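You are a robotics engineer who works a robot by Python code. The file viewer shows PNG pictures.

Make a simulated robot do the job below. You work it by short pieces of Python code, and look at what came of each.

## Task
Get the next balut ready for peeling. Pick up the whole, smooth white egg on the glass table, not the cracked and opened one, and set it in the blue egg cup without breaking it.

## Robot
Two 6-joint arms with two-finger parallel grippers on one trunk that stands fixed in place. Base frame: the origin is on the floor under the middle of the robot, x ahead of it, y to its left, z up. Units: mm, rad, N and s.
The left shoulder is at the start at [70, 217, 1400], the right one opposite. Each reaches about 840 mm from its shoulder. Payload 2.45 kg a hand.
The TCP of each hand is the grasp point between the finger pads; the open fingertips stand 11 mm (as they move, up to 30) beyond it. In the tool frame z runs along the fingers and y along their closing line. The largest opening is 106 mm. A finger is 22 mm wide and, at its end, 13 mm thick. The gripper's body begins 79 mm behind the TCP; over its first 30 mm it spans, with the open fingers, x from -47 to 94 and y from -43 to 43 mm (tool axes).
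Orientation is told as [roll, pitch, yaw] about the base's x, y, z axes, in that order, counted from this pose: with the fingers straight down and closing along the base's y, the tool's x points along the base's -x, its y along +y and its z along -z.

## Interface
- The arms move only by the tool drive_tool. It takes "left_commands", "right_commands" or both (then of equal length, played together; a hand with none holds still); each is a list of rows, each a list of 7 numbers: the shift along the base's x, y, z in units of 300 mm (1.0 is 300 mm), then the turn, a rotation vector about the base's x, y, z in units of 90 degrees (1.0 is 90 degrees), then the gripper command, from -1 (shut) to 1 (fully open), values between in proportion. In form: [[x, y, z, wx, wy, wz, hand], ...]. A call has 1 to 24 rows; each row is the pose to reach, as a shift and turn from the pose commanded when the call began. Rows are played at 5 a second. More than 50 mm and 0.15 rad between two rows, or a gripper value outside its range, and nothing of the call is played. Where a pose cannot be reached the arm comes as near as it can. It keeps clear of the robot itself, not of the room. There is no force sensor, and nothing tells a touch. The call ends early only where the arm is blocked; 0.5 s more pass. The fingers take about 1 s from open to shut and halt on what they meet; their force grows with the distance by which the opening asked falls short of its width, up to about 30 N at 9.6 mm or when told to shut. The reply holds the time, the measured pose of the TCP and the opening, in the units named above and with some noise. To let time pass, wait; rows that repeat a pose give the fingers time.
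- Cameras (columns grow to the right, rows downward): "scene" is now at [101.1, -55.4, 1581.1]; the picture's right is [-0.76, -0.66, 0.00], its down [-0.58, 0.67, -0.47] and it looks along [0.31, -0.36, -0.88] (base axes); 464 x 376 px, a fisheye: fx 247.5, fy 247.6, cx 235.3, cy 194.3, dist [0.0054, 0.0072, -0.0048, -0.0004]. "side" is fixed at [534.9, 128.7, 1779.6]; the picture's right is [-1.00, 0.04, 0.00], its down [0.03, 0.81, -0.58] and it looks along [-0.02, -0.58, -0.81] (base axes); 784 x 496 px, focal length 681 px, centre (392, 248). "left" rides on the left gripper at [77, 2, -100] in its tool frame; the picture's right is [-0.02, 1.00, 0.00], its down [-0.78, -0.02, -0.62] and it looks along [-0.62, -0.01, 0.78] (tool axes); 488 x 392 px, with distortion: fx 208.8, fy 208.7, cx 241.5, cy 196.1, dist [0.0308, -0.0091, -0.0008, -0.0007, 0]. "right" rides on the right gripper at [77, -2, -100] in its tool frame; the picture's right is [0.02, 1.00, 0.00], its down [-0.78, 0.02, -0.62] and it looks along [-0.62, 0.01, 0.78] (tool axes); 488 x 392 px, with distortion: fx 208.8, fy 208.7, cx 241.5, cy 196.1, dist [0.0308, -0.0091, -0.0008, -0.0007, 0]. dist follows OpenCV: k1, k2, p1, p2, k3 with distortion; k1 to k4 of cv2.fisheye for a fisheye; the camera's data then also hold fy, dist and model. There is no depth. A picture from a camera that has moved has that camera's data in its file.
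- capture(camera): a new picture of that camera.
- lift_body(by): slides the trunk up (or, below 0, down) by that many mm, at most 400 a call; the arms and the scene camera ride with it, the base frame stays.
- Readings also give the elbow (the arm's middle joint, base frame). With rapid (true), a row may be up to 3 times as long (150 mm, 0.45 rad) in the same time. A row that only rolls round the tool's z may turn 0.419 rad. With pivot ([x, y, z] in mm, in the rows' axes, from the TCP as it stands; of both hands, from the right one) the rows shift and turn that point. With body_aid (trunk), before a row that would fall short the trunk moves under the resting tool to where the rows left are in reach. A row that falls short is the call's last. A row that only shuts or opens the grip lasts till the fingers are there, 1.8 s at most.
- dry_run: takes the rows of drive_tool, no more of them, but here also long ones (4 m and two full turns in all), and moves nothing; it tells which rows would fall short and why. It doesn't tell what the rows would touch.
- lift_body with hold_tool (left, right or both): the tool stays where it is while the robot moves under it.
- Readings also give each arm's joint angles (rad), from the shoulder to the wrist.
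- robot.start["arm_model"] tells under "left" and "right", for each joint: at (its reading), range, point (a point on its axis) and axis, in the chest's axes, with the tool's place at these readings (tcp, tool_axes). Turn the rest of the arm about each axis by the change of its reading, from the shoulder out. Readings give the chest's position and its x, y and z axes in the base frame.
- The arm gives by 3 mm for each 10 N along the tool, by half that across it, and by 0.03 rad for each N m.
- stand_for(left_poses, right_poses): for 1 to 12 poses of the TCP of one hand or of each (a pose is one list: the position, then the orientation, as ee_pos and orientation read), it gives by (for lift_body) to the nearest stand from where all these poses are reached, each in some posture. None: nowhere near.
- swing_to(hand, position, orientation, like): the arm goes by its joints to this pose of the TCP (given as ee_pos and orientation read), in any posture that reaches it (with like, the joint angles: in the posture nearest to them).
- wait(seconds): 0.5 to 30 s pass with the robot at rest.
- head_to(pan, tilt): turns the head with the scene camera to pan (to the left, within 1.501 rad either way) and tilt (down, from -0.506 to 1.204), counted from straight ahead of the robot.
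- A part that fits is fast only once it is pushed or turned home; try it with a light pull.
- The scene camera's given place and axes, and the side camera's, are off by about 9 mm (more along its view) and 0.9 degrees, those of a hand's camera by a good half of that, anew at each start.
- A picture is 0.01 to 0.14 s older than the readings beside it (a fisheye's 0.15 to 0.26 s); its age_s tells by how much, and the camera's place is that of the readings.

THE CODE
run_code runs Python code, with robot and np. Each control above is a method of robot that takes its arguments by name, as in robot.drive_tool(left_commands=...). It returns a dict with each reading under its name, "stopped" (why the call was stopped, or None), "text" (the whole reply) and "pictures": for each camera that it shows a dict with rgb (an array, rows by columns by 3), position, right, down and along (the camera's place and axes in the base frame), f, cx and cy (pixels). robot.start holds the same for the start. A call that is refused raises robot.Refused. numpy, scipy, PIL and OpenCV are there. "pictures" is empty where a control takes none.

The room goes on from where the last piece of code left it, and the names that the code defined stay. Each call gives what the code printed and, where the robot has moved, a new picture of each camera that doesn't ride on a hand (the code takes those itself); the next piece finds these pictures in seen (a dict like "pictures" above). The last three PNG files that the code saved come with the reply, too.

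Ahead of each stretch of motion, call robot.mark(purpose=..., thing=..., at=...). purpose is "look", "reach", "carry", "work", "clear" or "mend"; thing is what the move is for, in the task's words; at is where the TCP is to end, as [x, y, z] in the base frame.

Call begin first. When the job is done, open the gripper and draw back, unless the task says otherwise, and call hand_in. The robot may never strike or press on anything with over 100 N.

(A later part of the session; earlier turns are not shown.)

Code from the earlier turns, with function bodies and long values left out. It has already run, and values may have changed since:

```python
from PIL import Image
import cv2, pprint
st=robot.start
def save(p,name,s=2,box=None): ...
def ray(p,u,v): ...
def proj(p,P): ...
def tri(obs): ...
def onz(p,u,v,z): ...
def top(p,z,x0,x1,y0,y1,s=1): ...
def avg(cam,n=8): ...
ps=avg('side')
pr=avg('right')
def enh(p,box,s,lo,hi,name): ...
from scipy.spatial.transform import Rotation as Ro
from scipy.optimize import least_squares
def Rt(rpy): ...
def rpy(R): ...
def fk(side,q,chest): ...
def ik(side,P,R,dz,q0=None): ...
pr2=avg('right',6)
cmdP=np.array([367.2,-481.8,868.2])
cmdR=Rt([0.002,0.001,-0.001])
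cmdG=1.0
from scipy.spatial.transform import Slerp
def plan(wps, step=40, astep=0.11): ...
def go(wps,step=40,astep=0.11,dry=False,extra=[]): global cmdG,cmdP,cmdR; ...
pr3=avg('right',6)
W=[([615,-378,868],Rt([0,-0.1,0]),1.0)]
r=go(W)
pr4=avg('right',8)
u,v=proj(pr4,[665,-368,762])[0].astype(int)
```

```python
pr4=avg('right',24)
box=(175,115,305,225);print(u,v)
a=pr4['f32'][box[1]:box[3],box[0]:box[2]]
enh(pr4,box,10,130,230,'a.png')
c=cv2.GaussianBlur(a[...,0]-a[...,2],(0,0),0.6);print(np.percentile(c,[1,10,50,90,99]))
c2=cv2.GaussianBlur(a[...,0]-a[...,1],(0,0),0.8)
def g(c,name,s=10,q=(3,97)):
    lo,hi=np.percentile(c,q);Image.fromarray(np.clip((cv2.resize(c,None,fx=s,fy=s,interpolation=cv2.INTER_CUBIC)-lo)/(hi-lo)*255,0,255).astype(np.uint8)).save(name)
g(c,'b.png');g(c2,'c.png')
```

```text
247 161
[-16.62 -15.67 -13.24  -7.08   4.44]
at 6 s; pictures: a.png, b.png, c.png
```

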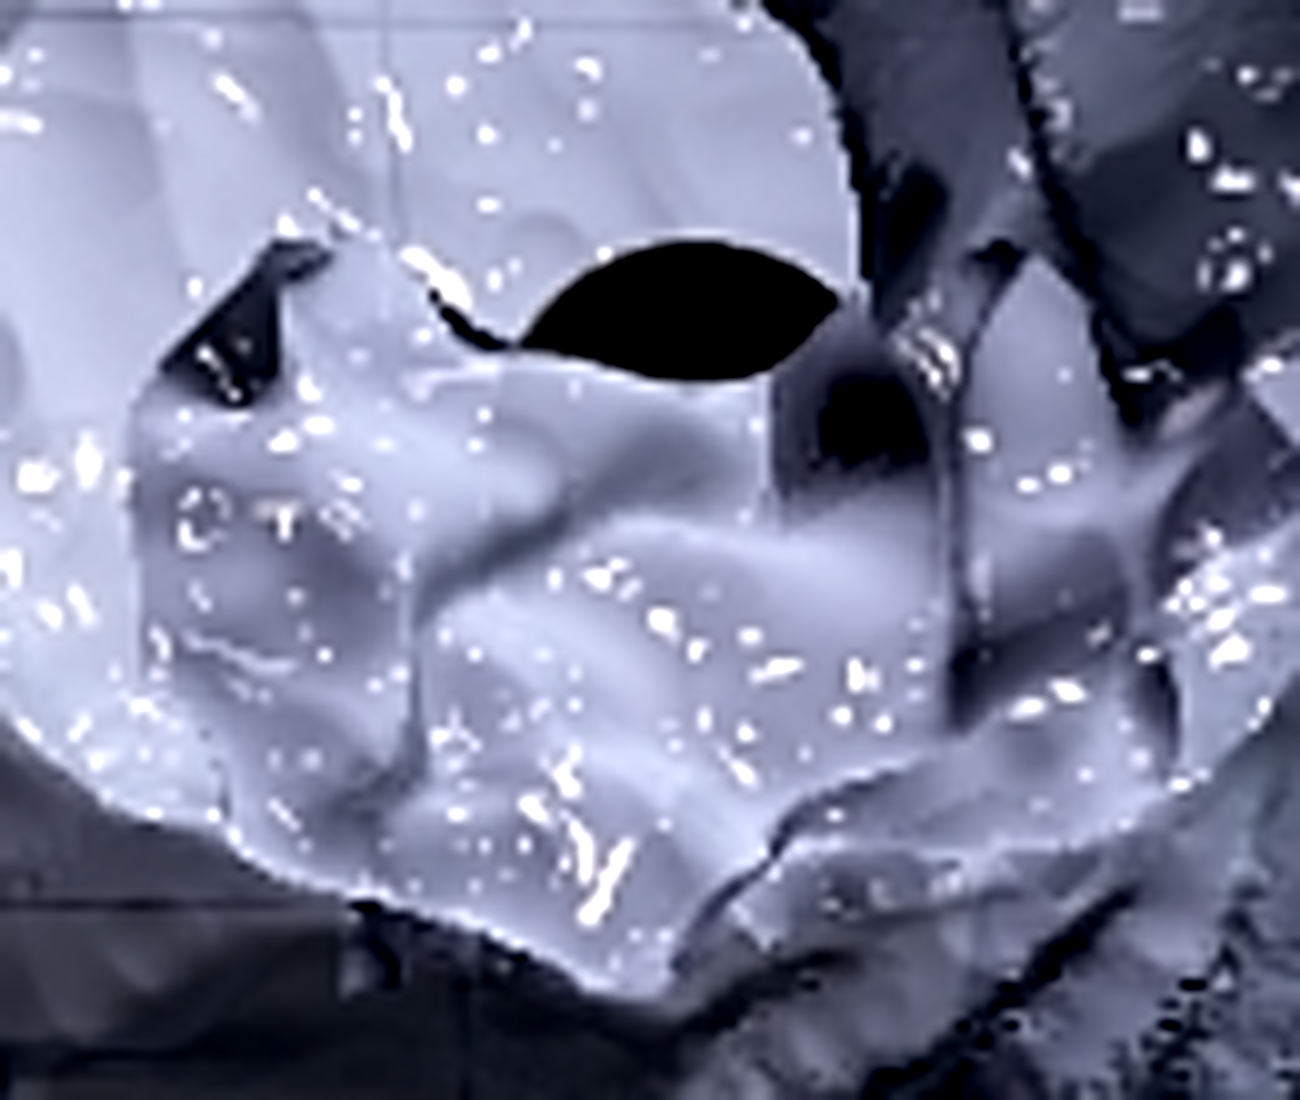

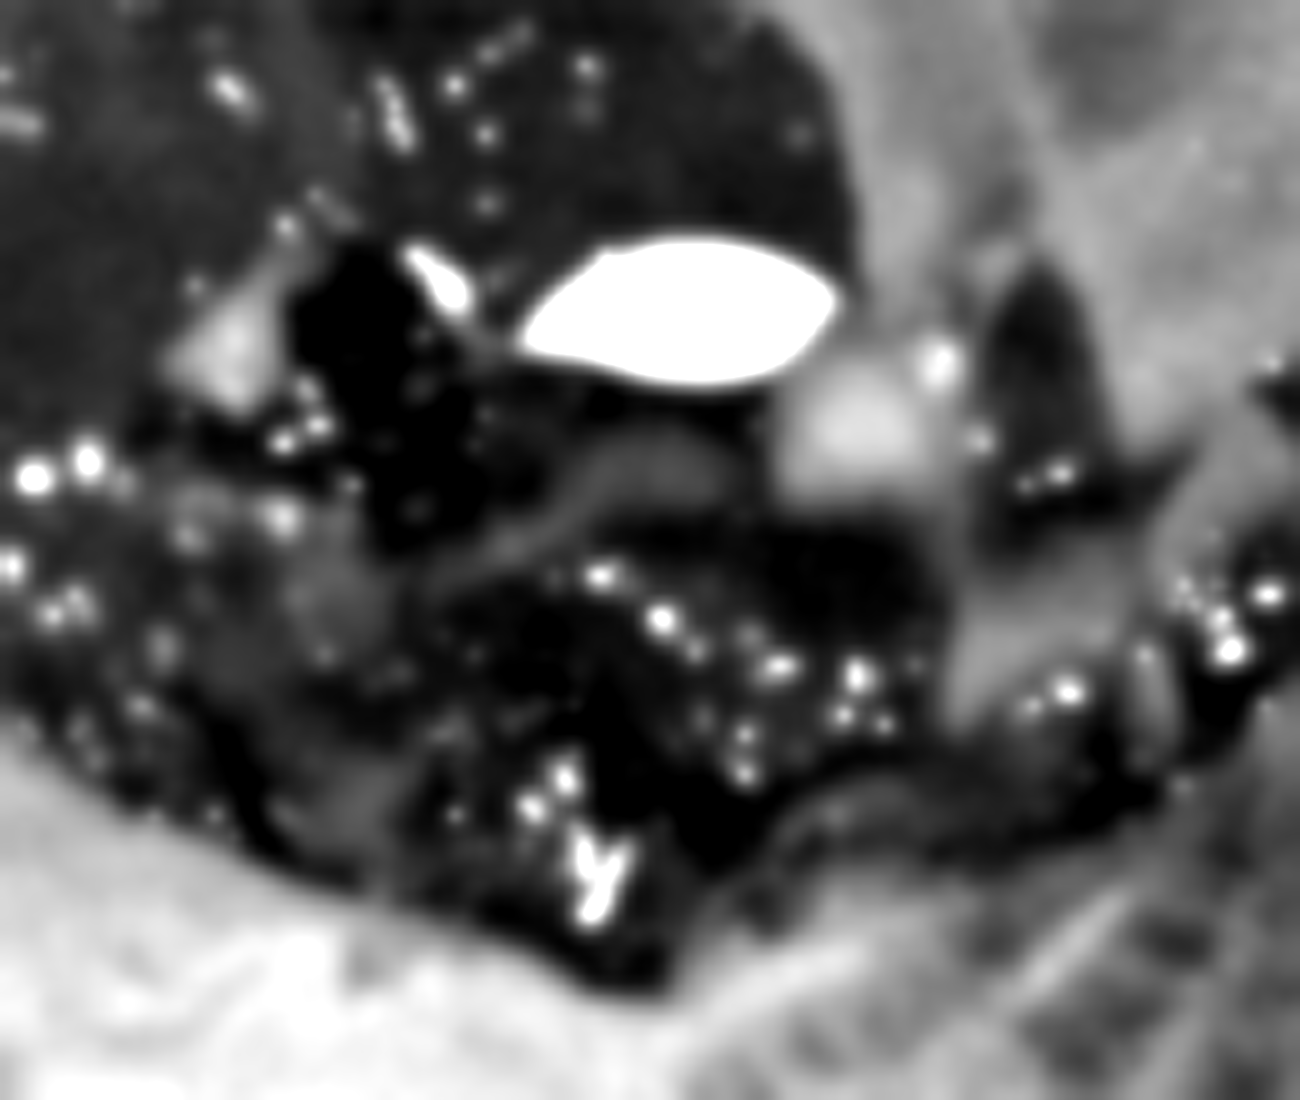

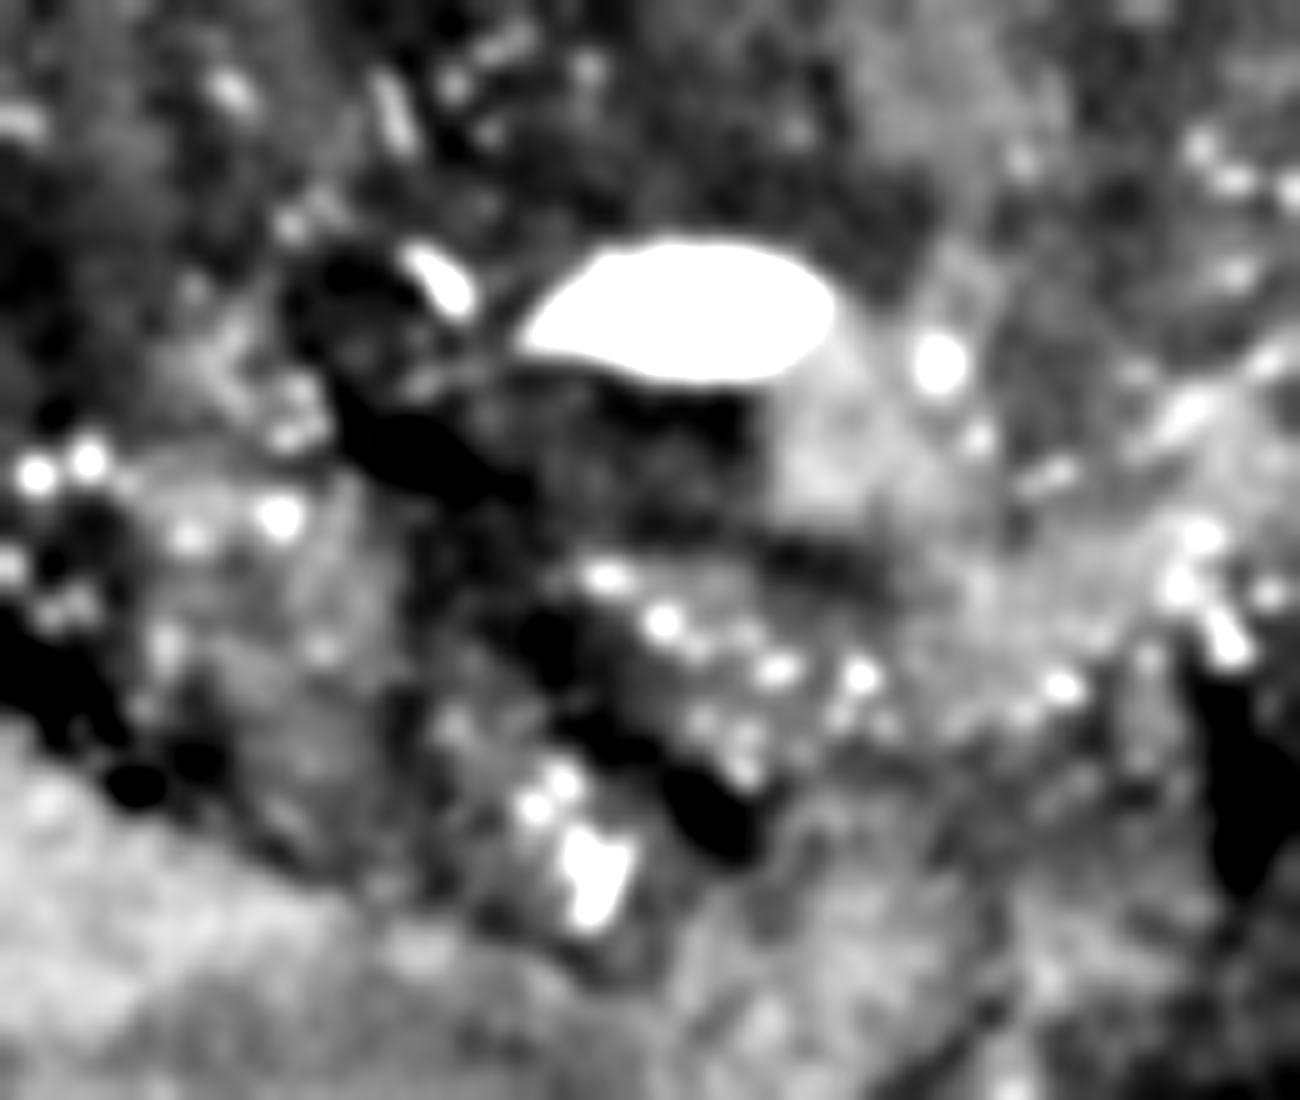

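```python
def crop(p,P,h,s,lo,hi):
    u,v=proj(p,P)[0].round().astype(int)
    a=p['f32'][v-h:v+h,u-h:u+h]
    a=cv2.resize(a,None,fx=s,fy=s,interpolation=cv2.INTER_CUBIC)
    return np.clip((a-lo)/(hi-lo)*255,0,255).astype(np.uint8),(u-h,v-h)
E=[665,-370,762]
for p,n,h,s in ((pr,'a',20,25),(pr3,'b',33,15),(pr4,'c',40,12)):
    im,o=crop(p,E,h,s,60,215);print(n,o,s);Image.fromarray(im).save(n+'.png')
print(onz(pr4,244.5,158.6,762))
```

```text
a (np.int64(266), np.int64(216)) 25
b (np.int64(230), np.int64(187)) 15
c (np.int64(206), np.int64(121)) 12
[ 661.87 -372.03  762.  ]
at 6 s; pictures: a.png, b.png, c.png
```

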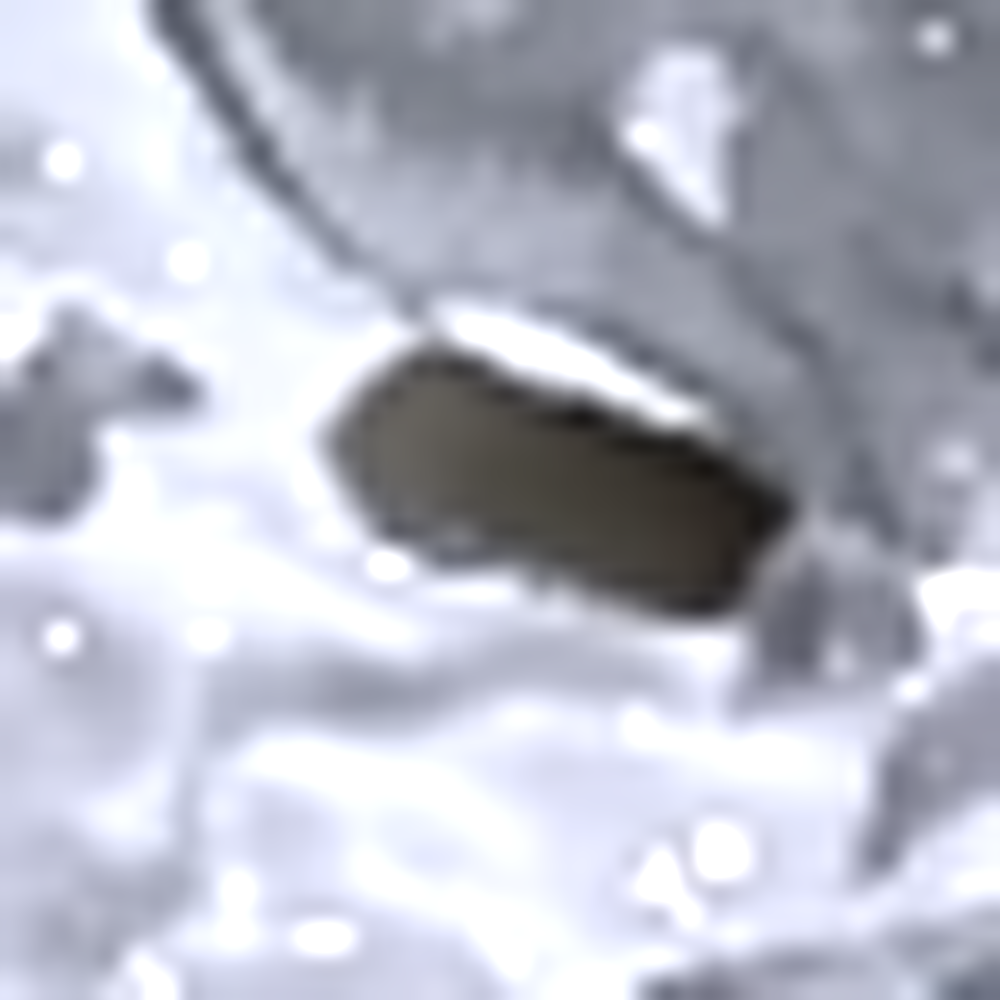

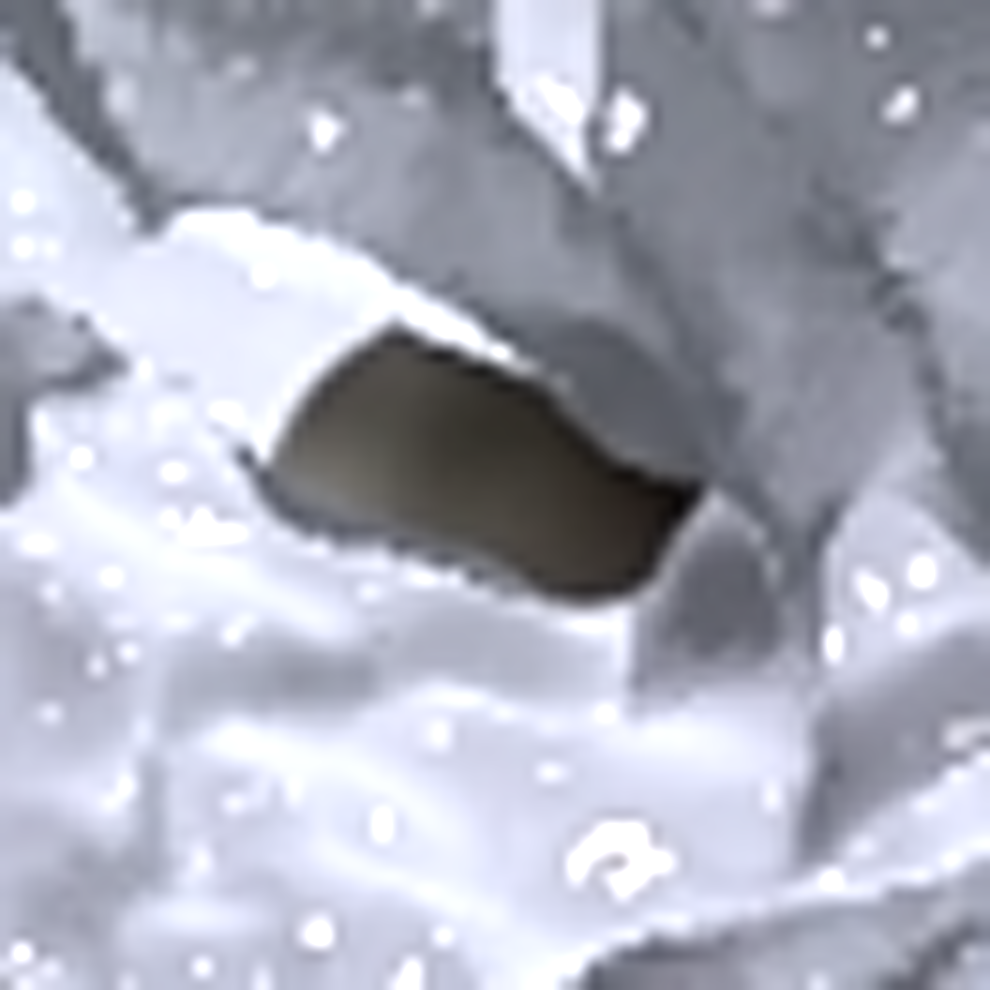

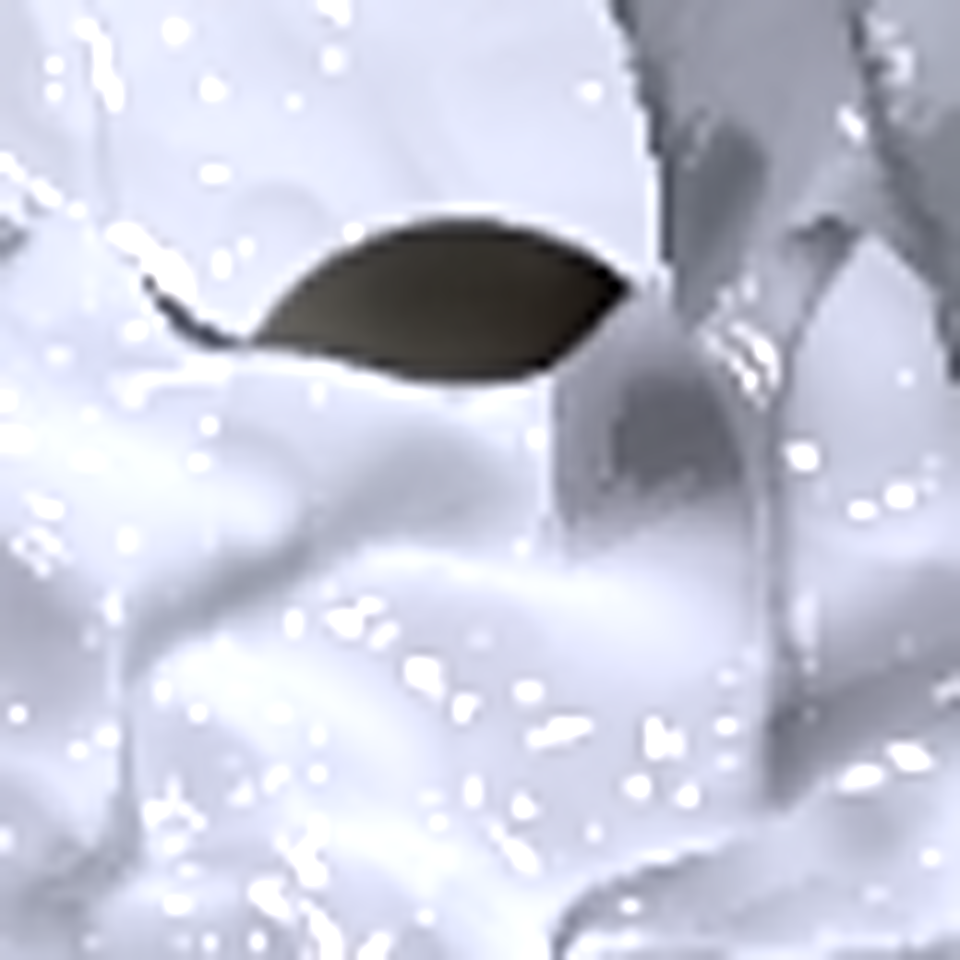

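```python
enh(pr2,(100,160,165,245),14,10,150,'a.png')
enh(pr2,(305,160,370,245),14,10,150,'b.png')
Rtool=Rt([0.002,0.003,-0.001]);Pt=np.array([367.7,-481.5,868.3])
for y in (-53,53):
  for x in (-11,11):
    for z in (11,-20): print(x,y,z,proj(pr2,Pt+Rtool@[x,y,z]))
for p in (pr,pr2,pr3,pr4): print(p['position'],p['right'],p['down'],p['along'])
```

```text
-11 -53 11 [[163.17 195.41]]
-11 -53 -20 [[146.74 229.69]]
11 -53 11 [[155.51 167.17]]
11 -53 -20 [[135.2  199.37]]
-11 53 11 [[318.8  198.36]]
-11 53 -20 [[334.65 232.8 ]]
11 53 11 [[327.91 170.78]]
11 53 -20 [[347.85 203.33]]
[ 291.1 -484.  1088.3] [-0.02  1.    0.  ] [0.78 0.02 0.62] [ 0.62  0.01 -0.78]
[ 289.7 -483.5  968.9] [-0.02  1.    0.  ] [0.78 0.02 0.62] [ 0.62  0.01 -0.78]
[ 439.9 -405.8  968.7] [-0.02  1.   -0.  ] [0.75 0.02 0.66] [ 0.66  0.01 -0.75]
[ 528.3 -377.7  960.6] [-0.02  1.   -0.01] [0.72 0.02 0.7 ] [ 0.7   0.01 -0.72]
at 6 s; pictures: a.png, b.png
```

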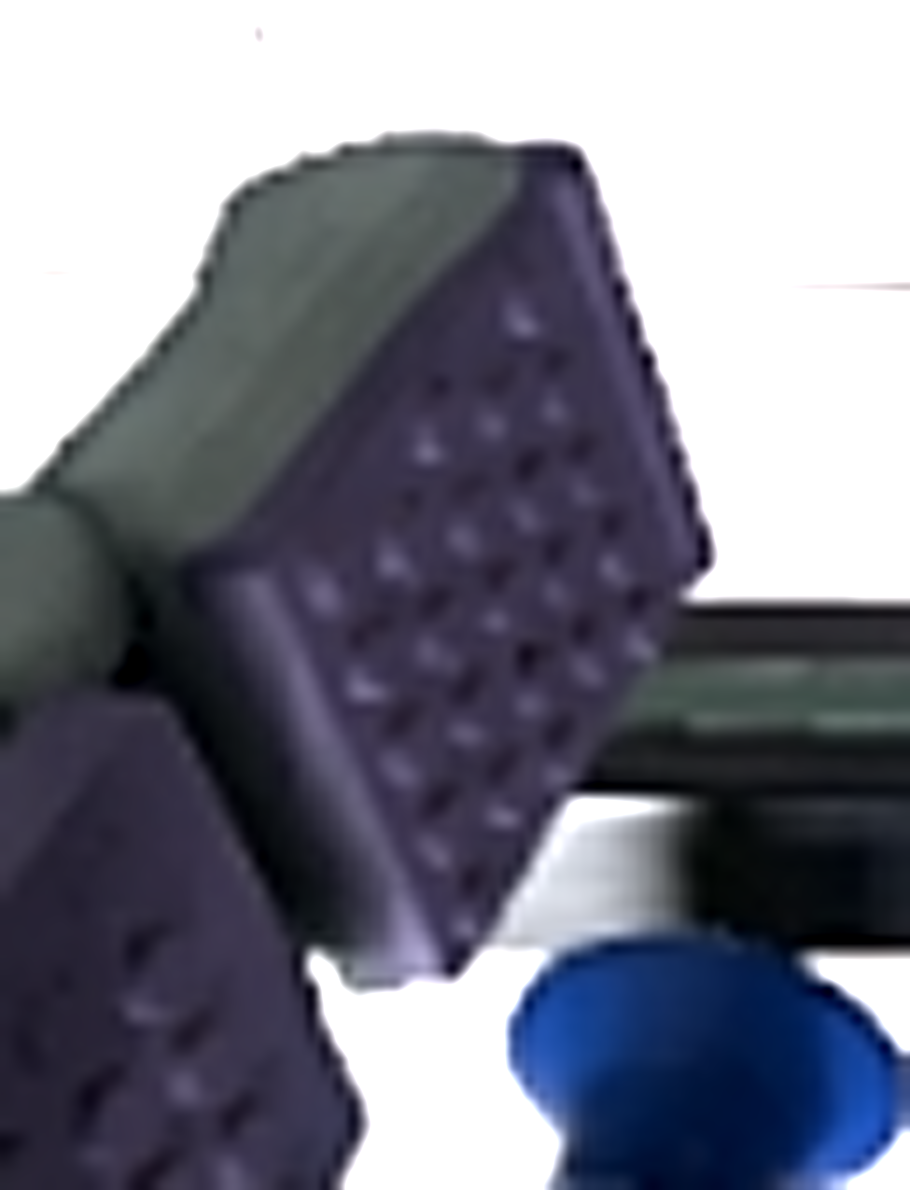

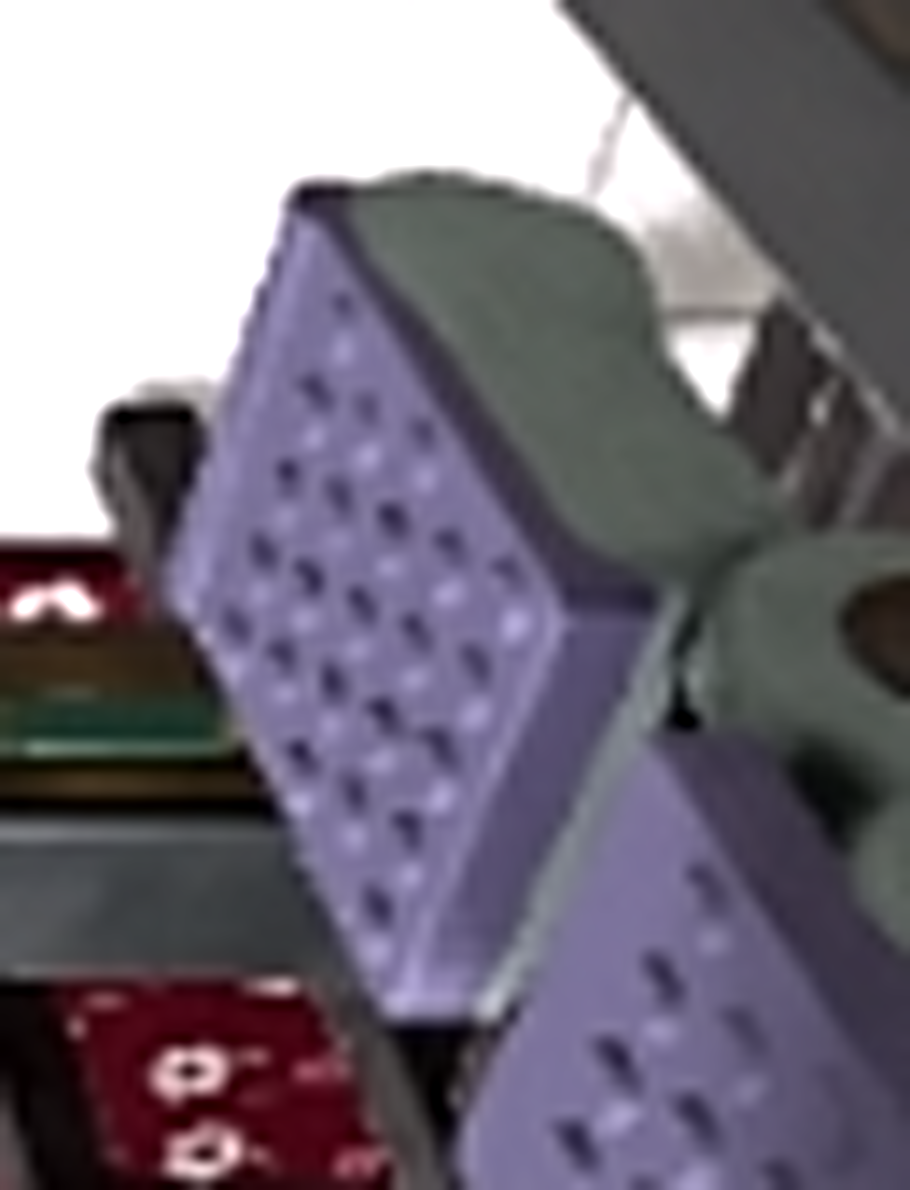

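```python
views={'r1':pr,'r2':pr2,'r3':pr3,'r4':pr4,'s':ps}
gm=np.zeros((392,488),np.uint8)
cv2.fillPoly(gm,[np.array([[0,245],[65,195],[115,165],[146,165],[155,203],[130,250],[100,292],[135,345],[310,345],[340,340],[362,295],[335,250],[312,203],[322,168],[355,170],[395,205],[455,265],[420,310],[390,392],[0,392]])],255)
def topv(n,z,s,box):
    p=views[n];x0,x1,y0,y1=box
    im=top(p,z,x0,x1,y0,y1,s)
    m=np.full(p['rgb'].shape[:2],255,np.uint8);m[:3]=0;m[-3:]=0;m[:,:3]=0;m[:,-3:]=0
    if n!='s': m[gm>0]=0
    q=dict(p);q['rgb']=m
    return cv2.cvtColor(im,cv2.COLOR_RGB2GRAY),top(q,z,x0,x1,y0,y1,s)>250
matches=[]
for z,s,box,h,sr in ((755,1,(450,1250,-950,-100),20,22),(0,0.4,(100,1500,-1300,400),16,18)):
    T={n:topv(n,z,s,box) for n in views}
    def back(n,c,r_): return proj(views[n],[box[1]-r_/s,box[3]-c/s,z])[0]
    for a,b in (('r1','r2'),('r1','r3'),('r1','r4'),('r2','r3'),('r3','r4'),('s','r1'),('s','r3'),('s','r4')):
        A,mA=T[a];B,mB=T[b]
        ok=cv2.erode((mA&mB).astype(np.uint8),np.ones((2*h+9,2*h+9)))
        Ab=cv2.GaussianBlur(A,(0,0),1.5);Bb=cv2.GaussianBlur(B,(0,0),1.5)
        c=cv2.goodFeaturesToTrack(Ab,150,0.01,15,mask=ok,blockSize=9)
        k=0
        for x,y in ([] if c is None else c[:,0].astype(int)):
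            if min(x,y)<h+sr or x+h+sr>=A.shape[1] or y+h+sr>=A.shape[0]: continue
            res=cv2.matchTemplate(Bb[y-h-sr:y+h+sr+1,x-h-sr:x+h+sr+1],Ab[y-h:y+h+1,x-h:x+h+1],cv2.TM_CCOEFF_NORMED)
            _,mx,_,(i,j)=cv2.minMaxLoc(res)
            if mx<0.88 or min(i,j)==0 or max(i,j)==2*sr: continue
            di=.5*(res[j,i-1]-res[j,i+1])/(res[j,i-1]-2*res[j,i]+res[j,i+1]);dj=.5*(res[j-1,i]-res[j+1,i])/(res[j-1,i]-2*res[j,i]+res[j+1,i])
            matches.append((a,back(a,x,y),b,back(b,x+i+di-sr,y+j+dj-sr),z));k+=1
        print(z,a,b,k)
ims=[]
for n in ('r1','r3','r4'):
    im=cv2.resize(views[n]['rgb'],None,fx=2,fy=2)
    for m in matches:
        for nn,uv in ((m[0],m[1]),(m[2],m[3])):
            if nn==n: cv2.circle(im,tuple((uv*2+.5).astype(int).tolist()),3,(255,0,0) if m[4] else (0,200,0),-1)
    Image.fromarray(im).save(n+'.png')
```

```text
755 r1 r2 15
755 r1 r3 68
755 r1 r4 67
755 r2 r3 7
755 r3 r4 86
755 s r1 9
755 s r3 3
755 s r4 4
0 r1 r2 22
0 r1 r3 7
0 r1 r4 3
0 r2 r3 9
0 r3 r4 3
0 s r1 7
0 s r3 7
0 s r4 0
at 6 s; pictures: r1.png, r3.png, r4.png
```

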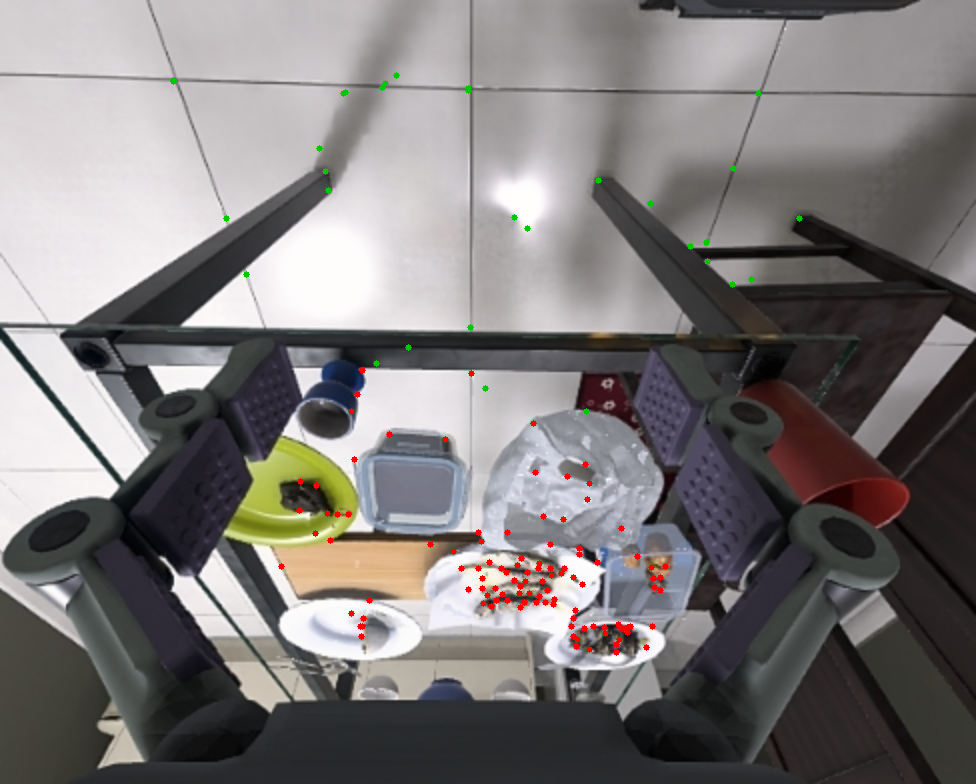

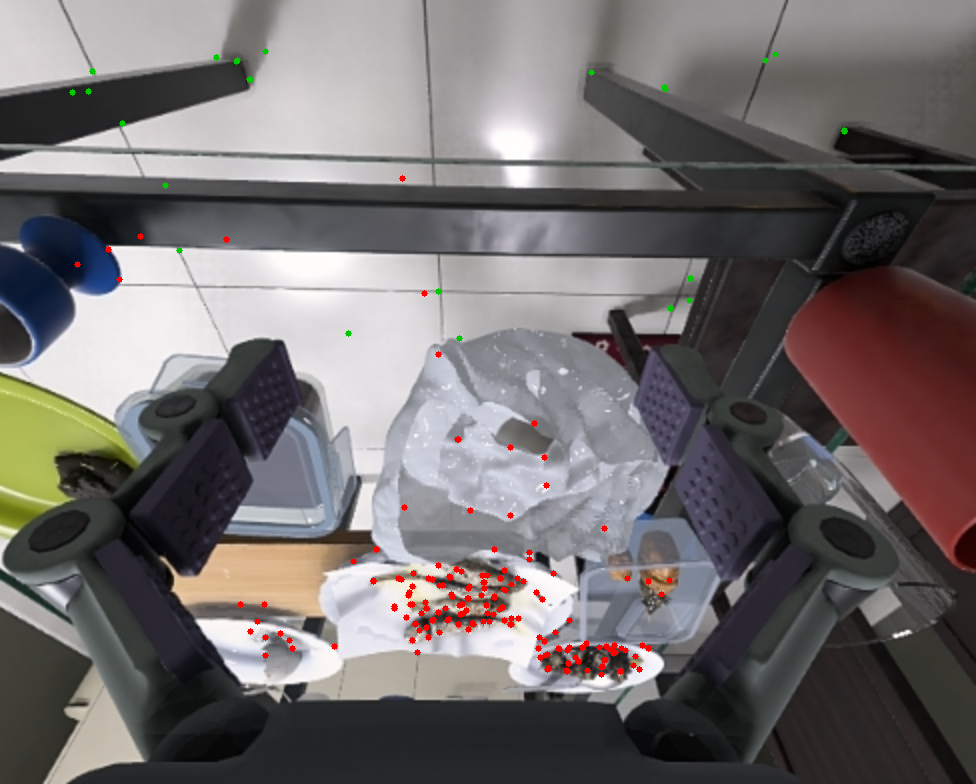

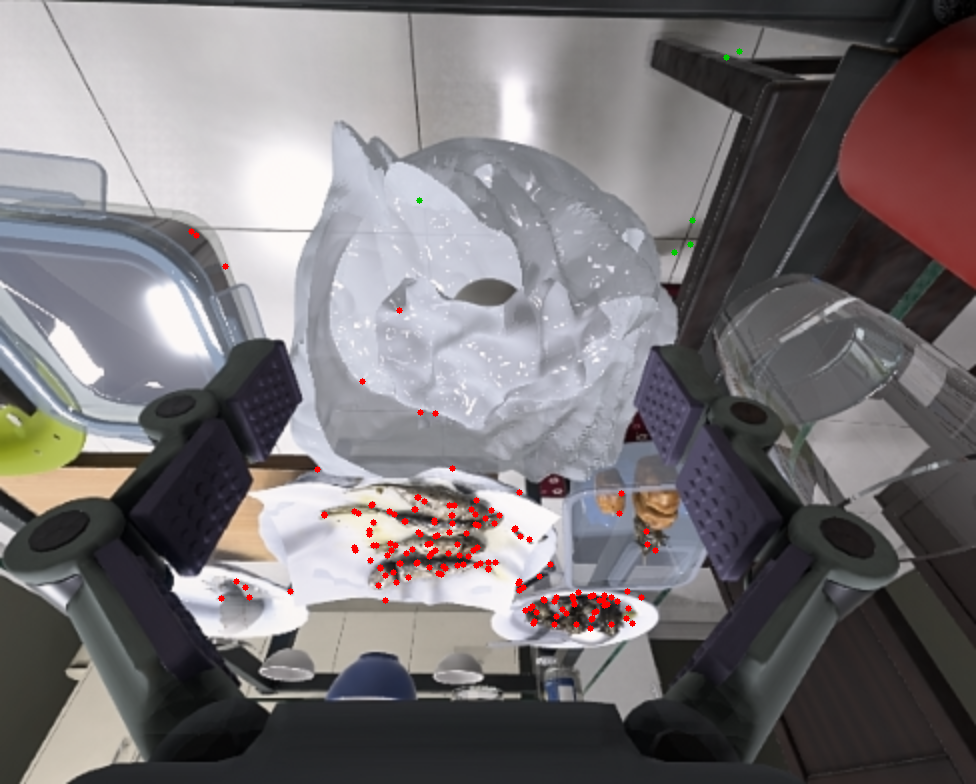

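```python
from scipy import ndimage as ndi
def rays(p,uv):
    uv=np.array(uv,float).reshape(-1,1,2);fx=p['f'];fy=p.get('fy',fx)
    K=np.array([[fx,0,p['cx']],[0,fy,p['cy']],[0,0,1.]]);m=p.get('model')
    if m=='radial': xy=cv2.undistortPointsIter(uv,K,np.array(p['dist'],float),None,None,(3,100,1e-9))[:,0]
    elif m=='fisheye': xy=cv2.fisheye.undistortPoints(uv,K,np.array(p['dist'],float))[:,0]
    else: xy=(uv[:,0]-[p['cx'],p['cy']])/fx
    d=np.c_[xy,np.ones(len(xy))];return d/np.linalg.norm(d,axis=1)[:,None]
def Rc(p):
    U,_,V=np.linalg.svd(np.array([p['right'],p['down'],p['along']]).T);return U@V
def ridge(p):
    g_=p['f32'].mean(2);s=0.9
    D=lambda a,b: ndi.gaussian_filter(g_,s,order=(a,b))
    gx,gy,gxx,gyy,gxy=D(0,1),D(1,0),D(0,2),D(2,0),D(1,1)
    lam=(gxx+gyy)/2+np.sqrt(((gxx-gyy)/2)**2+gxy**2);th=.5*np.arctan2(2*gxy,gxx-gyy);nx,ny=np.cos(th),np.sin(th)
    t=-(gx*nx+gy*ny)/np.maximum(lam,1e-6)
    med=ndi.median_filter(g_,9);mn=ndi.minimum_filter(ndi.median_filter(g_,5),7)
    m=(lam>6)&(abs(t*nx)<=.5)&(abs(t*ny)<=.5)&(mn>130)&(med-mn<18)
    y,x=np.nonzero(m);return np.c_[x+(t*nx)[m],y+(t*ny)[m]]
import matplotlib; matplotlib.use('Agg'); import matplotlib.pyplot as plt
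RG={}
plt.figure(figsize=(11,11))
for n,p in views.items():
    uv=ridge(p);d=rays(p,uv)@Rc(p).T;k=d[:,2]<-0.45;uv=uv[k];d=d[k]
    P=p['position']-d*(p['position'][2]/d[:,2:]);RG[n]=(uv,P);plt.plot(P[:,0],P[:,1],'.',ms=1.5,label=n)
plt.legend();plt.axis('equal');plt.grid();plt.savefig('a.png')
```

```text
Traceback (most recent call last):
  File "code16", line 21, in <module>
    import matplotlib; matplotlib.use('Agg'); import matplotlib.pyplot as plt
    ^^^^^^^^^^^^^^^^^
ModuleNotFoundError: No module named 'matplotlib'
at 6 s; pictures: none, as the robot has not moved
```

```python
RG={};im=np.full((1200,1200,3),255,np.uint8)
cols=[(255,0,0),(0,160,0),(0,0,255),(255,0,255),(0,0,0)]
for (n,p),c in zip(views.items(),cols):
    uv=ridge(p);d=rays(p,uv)@Rc(p).T;k=d[:,2]<-0.45;uv=uv[k];d=d[k]
    P=p['position']-d*(p['position'][2]/d[:,2:]);RG[n]=(uv,P);print(n,len(uv))
    for x,y,_ in P: cv2.circle(im,(int((x+600)/3),int((900-y)/3)),1,c,-1)
Image.fromarray(im).save('a.png')
```

```text
r1 1304
r2 1181
r3 1187
r4 1693
s 5646
at 6 s; pictures: a.png
```

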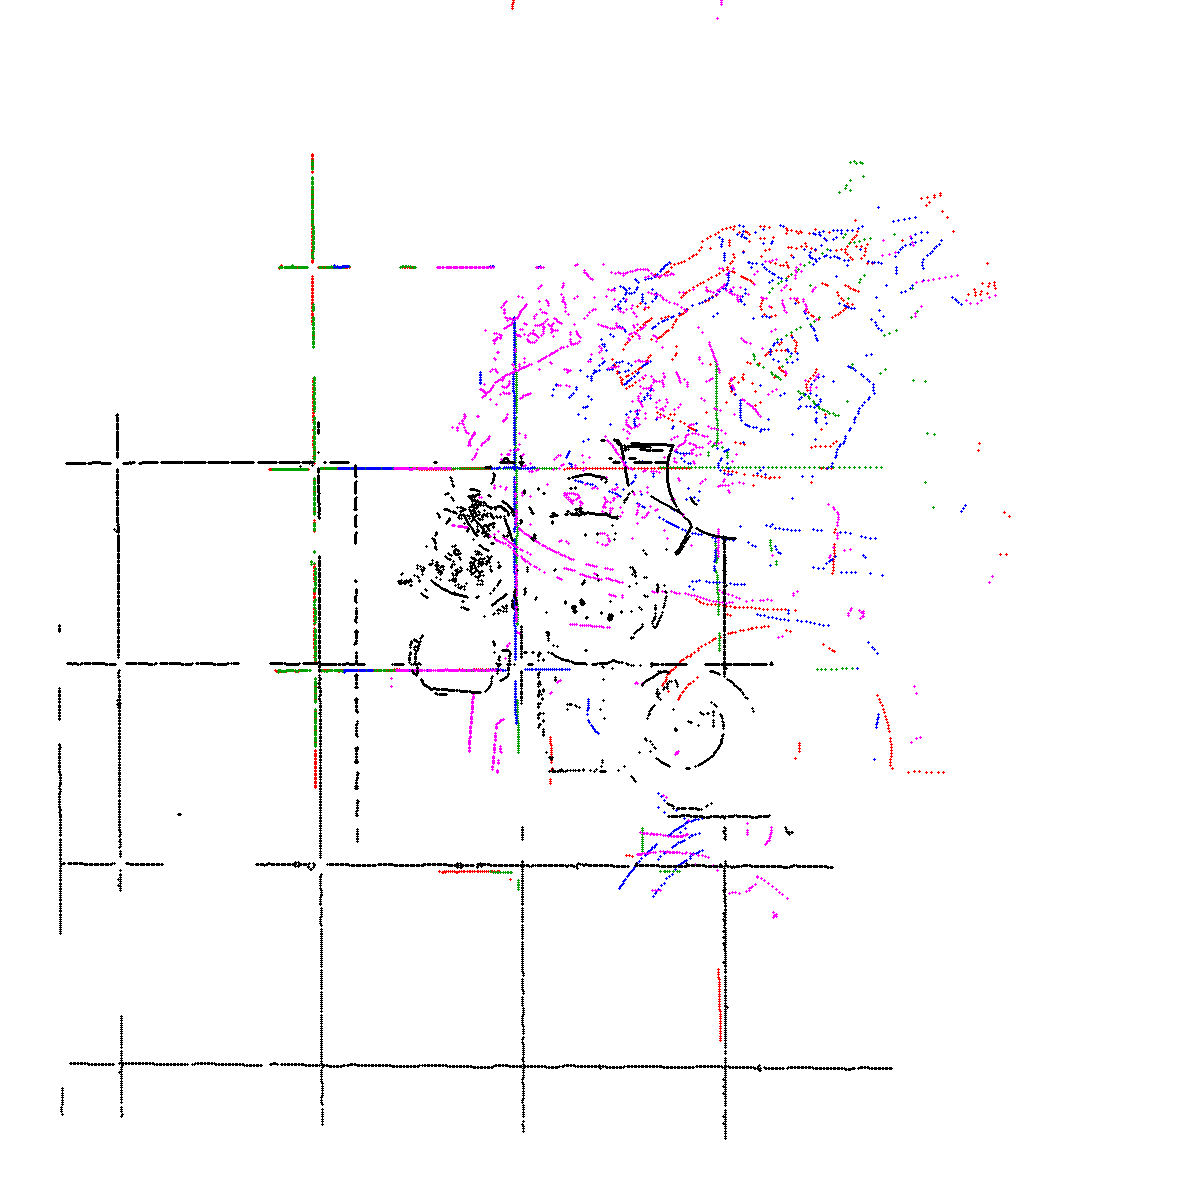

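```python
# nominal mount of the right camera in the tool frame
Rtool1=Rt([0.002,0.001,-0.001]);p0=st['pictures']['right']
Rm=Rtool1.T@Rc(p0);tm=np.array([77,-2,-100.]);print(Rm,Rtool1.T@(p0['position']-np.array(st['right_ee_pos'])))
pads=[((1,-1,0),(140.9,170.2)),((-1,-1,0),(150.4,199.6)),((1,-1,1),(118.9,200.6)),((-1,-1,1),(132.2,229.1)),((1,1,0),(325.4,173.1)),((-1,1,0),(316.5,202.4)),((1,1,1),(344.6,203.2)),((-1,1,1),(333.1,232.2))]
padd=rays(pr,[q[1] for q in pads]);pads_=np.array([q[0] for q in pads],float)
names=list(views);GL={}
for n in names:
    uv,P=RG[n];x0,y0,a,b=(345,-504,606,604) if n!='s' else (360,-489,606,603)
    i=np.round((P[:,0]-x0)/a);j=np.round((P[:,1]-y0)/b);ex=abs(P[:,0]-x0-i*a);ey=abs(P[:,1]-y0-j*b)
    kx=(ex<12)&(ey>30);ky=(ey<12)&(ex>30);k=kx|ky
    GL[n]=(rays(views[n],uv[k]),kx[k],np.where(kx,i,j)[k])
MM=[(a,rays(views[a],ua)[0],b,rays(views[b],ub)[0]) for a,ua,b,ub,z in matches if z>0]
def poses(x):
    out={}
    for k,n in enumerate(names):
        p=views[n];R=Rc(p);o=p['position']
        if n=='s': out[n]=(o+R@x[6:9],R@Ro.from_rotvec(x[9:12]/1000).as_matrix())
        else:
            e=x[20+6*k:26+6*k]
            out[n]=(o+R@x[0:3]+e[:3],Ro.from_rotvec(e[3:]/1000).as_matrix()@R@Ro.from_rotvec(x[3:6]/1000).as_matrix())
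    return out
def res(x,pp=0.5,parts=False):
    Q=poses(x);gx,gy,gp,gyaw=345+x[12],-500+x[13],600+x[14],x[15]/1000;r_=[]
    for n in names:
        o,R=Q[n];d,kx,idx=GL[n];d=d@R.T;P=o-d*(o[2]/d[:,2:]);u=P[:,0]-gx;v=P[:,1]-gy
        u,v=u*np.cos(gyaw)+v*np.sin(gyaw),-u*np.sin(gyaw)+v*np.cos(gyaw)
        r_.append((np.where(kx,u,v)-idx*gp)/np.linalg.norm(P-o,axis=1)*views[n]['f']/0.5*0.5)
    e=[]
    for a,da,b,db in MM:
        oa,Ra=Q[a];ob,Rb=Q[b];da=Ra@da;db=Rb@db;t=ob-oa;na=np.cross(t,da);nb=np.cross(t,db)
        e.append((na@db)/np.sqrt(na@na+nb@nb)*209/0.5)
    r_.append(np.array(e))
    o=tm+Rm@x[:3];R=Rm@Ro.from_rotvec(x[3:6]/1000).as_matrix()
    P=np.c_[pads_[:,0]*(11+x[16]),pads_[:,1]*(53+x[17]),11+x[18]-pads_[:,2]*(28+x[19])]
    c=(P-o)@R;r_.append(((c[:,:2]/c[:,2:]-padd[:,:2]/padd[:,2:])*209/0.7).ravel())
    rb=np.concatenate(r_);rb=np.sign(rb)*np.sqrt(np.log1p(rb**2))
    sig=np.r_[3,3,5,6,6,6,6,6,10,12,12,12,50,50,pp,10,1,.7,2,5,np.tile([.5,.5,.5,1.2,1.2,1.2],4)]
    return r_ if parts else np.r_[rb,x/sig]
for pp in (10,0.3):
    s_=least_squares(res,np.zeros(44),args=(pp,));X=s_.x
    print(pp,s_.cost,'\n mount',X[:6],'side',X[6:12],'grid',X[12:16],'pad',X[16:20]);print(X[20:].reshape(4,6));print([np.median(abs(q)).round(2) for q in res(X,pp,True)])
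```

```text
[[ 0.02 -0.78 -0.62]
 [ 1.    0.02  0.01]
 [ 0.   -0.62  0.78]] [  76.2    -2.08 -100.03]
10 375.6450803126745 
 mount [ 4.77 -0.67  4.67 -0.17  0.05  1.12] side [-1.54 -0.82 15.83  3.99  6.54 -3.4 ] grid [-0.3  -1.42  2.52  3.27] pad [-0.71  0.52 -2.53 -0.6 ]
[[ 0.12  0.3  -0.17  0.16 -0.54 -0.44]
 [-0.28 -0.21 -0.12  0.35  0.17 -0.69]
 [ 0.46  0.01 -0.64 -1.07 -1.67  0.93]
 [-0.32 -0.08  1.03  0.21  1.87  0.34]]
[np.float64(0.1), np.float64(0.1), np.float64(0.11), np.float64(0.12), np.float64(0.12), np.float64(0.23), np.float64(0.54)]
0.3 378.2046687916497 
 mount [ 4.73 -2.62  7.79  0.14 -0.44  1.71] side [-1.6   1.28 22.74  3.98  6.97 -2.81] grid [-0.04 -1.18  0.18  2.55] pad [-0.26 -0.06 -0.53 -1.17]
[[ 0.23  0.29 -0.34  0.38 -0.75 -0.4 ]
 [-0.22 -0.17 -0.15  0.51 -0.13 -0.62]
 [ 0.42 -0.01 -0.63 -1.21 -1.49  0.9 ]
 [-0.44 -0.09  1.02 -0.05  2.24  0.22]]
[np.float64(0.1), np.float64(0.1), np.float64(0.11), np.float64(0.14), np.float64(0.12), np.float64(0.23), np.float64(0.62)]
at 6 s; pictures: none, as the robot has not moved
```

```python
Q=poses(X)
def setp(p,o,R):
    q=dict(p);q['position']=o;q['right'],q['down'],q['along']=R.T;return q
V={n:setp(views[n],*Q[n]) for n in names}
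def cal(p):
    R=Rc(p);return setp(p,p['position']+R@X[:3],R@Ro.from_rotvec(X[3:6]/1000).as_matrix())
def cals(p): return setp(p,*Q['s'])
h=lambda x0,y0,s,a,b:(x0+a/s-.5,y0+b/s-.5)
print('cup rim',tri([(V['s'],*h(200,130,5,860,500)),(V['r1'],*h(120,160,6,255,295))]))
print('post R',tri([(V['s'],*h(200,130,5,885,153)),(V['r1'],*h(0,0,2,91,353))]))
print('post L',tri([(V['s'],*h(200,280,5,955,1015)),(V['r2'],*h(0,0,2,848,452)),(V['r3'],*h(0,0,2,875,237))]))
print('egg',tri([(V['r4'],244,158.1),(V['r3'],262.2,222.5)]))
enh(ps,(350,210,395,270),18,0,255,'a.png')
enh(pr,(140,172,195,227),18,0,255,'b.png')
enh(pr2,(108,218,173,288),15,0,255,'c.png')
```

```text
cup rim (array([ 537.09, -610.11,  811.39]), [0.5, 0.5])
post R (array([ 523.3 , -846.29,  737.64]), [0.6, 0.6])
post L (array([ 521.66, -194.99,  736.98]), [2.9, 2.0, 2.5])
egg (array([ 651.1, -368.7,  774.4]), [0.3, 0.3])
at 6 s; pictures: a.png, b.png, c.png
```

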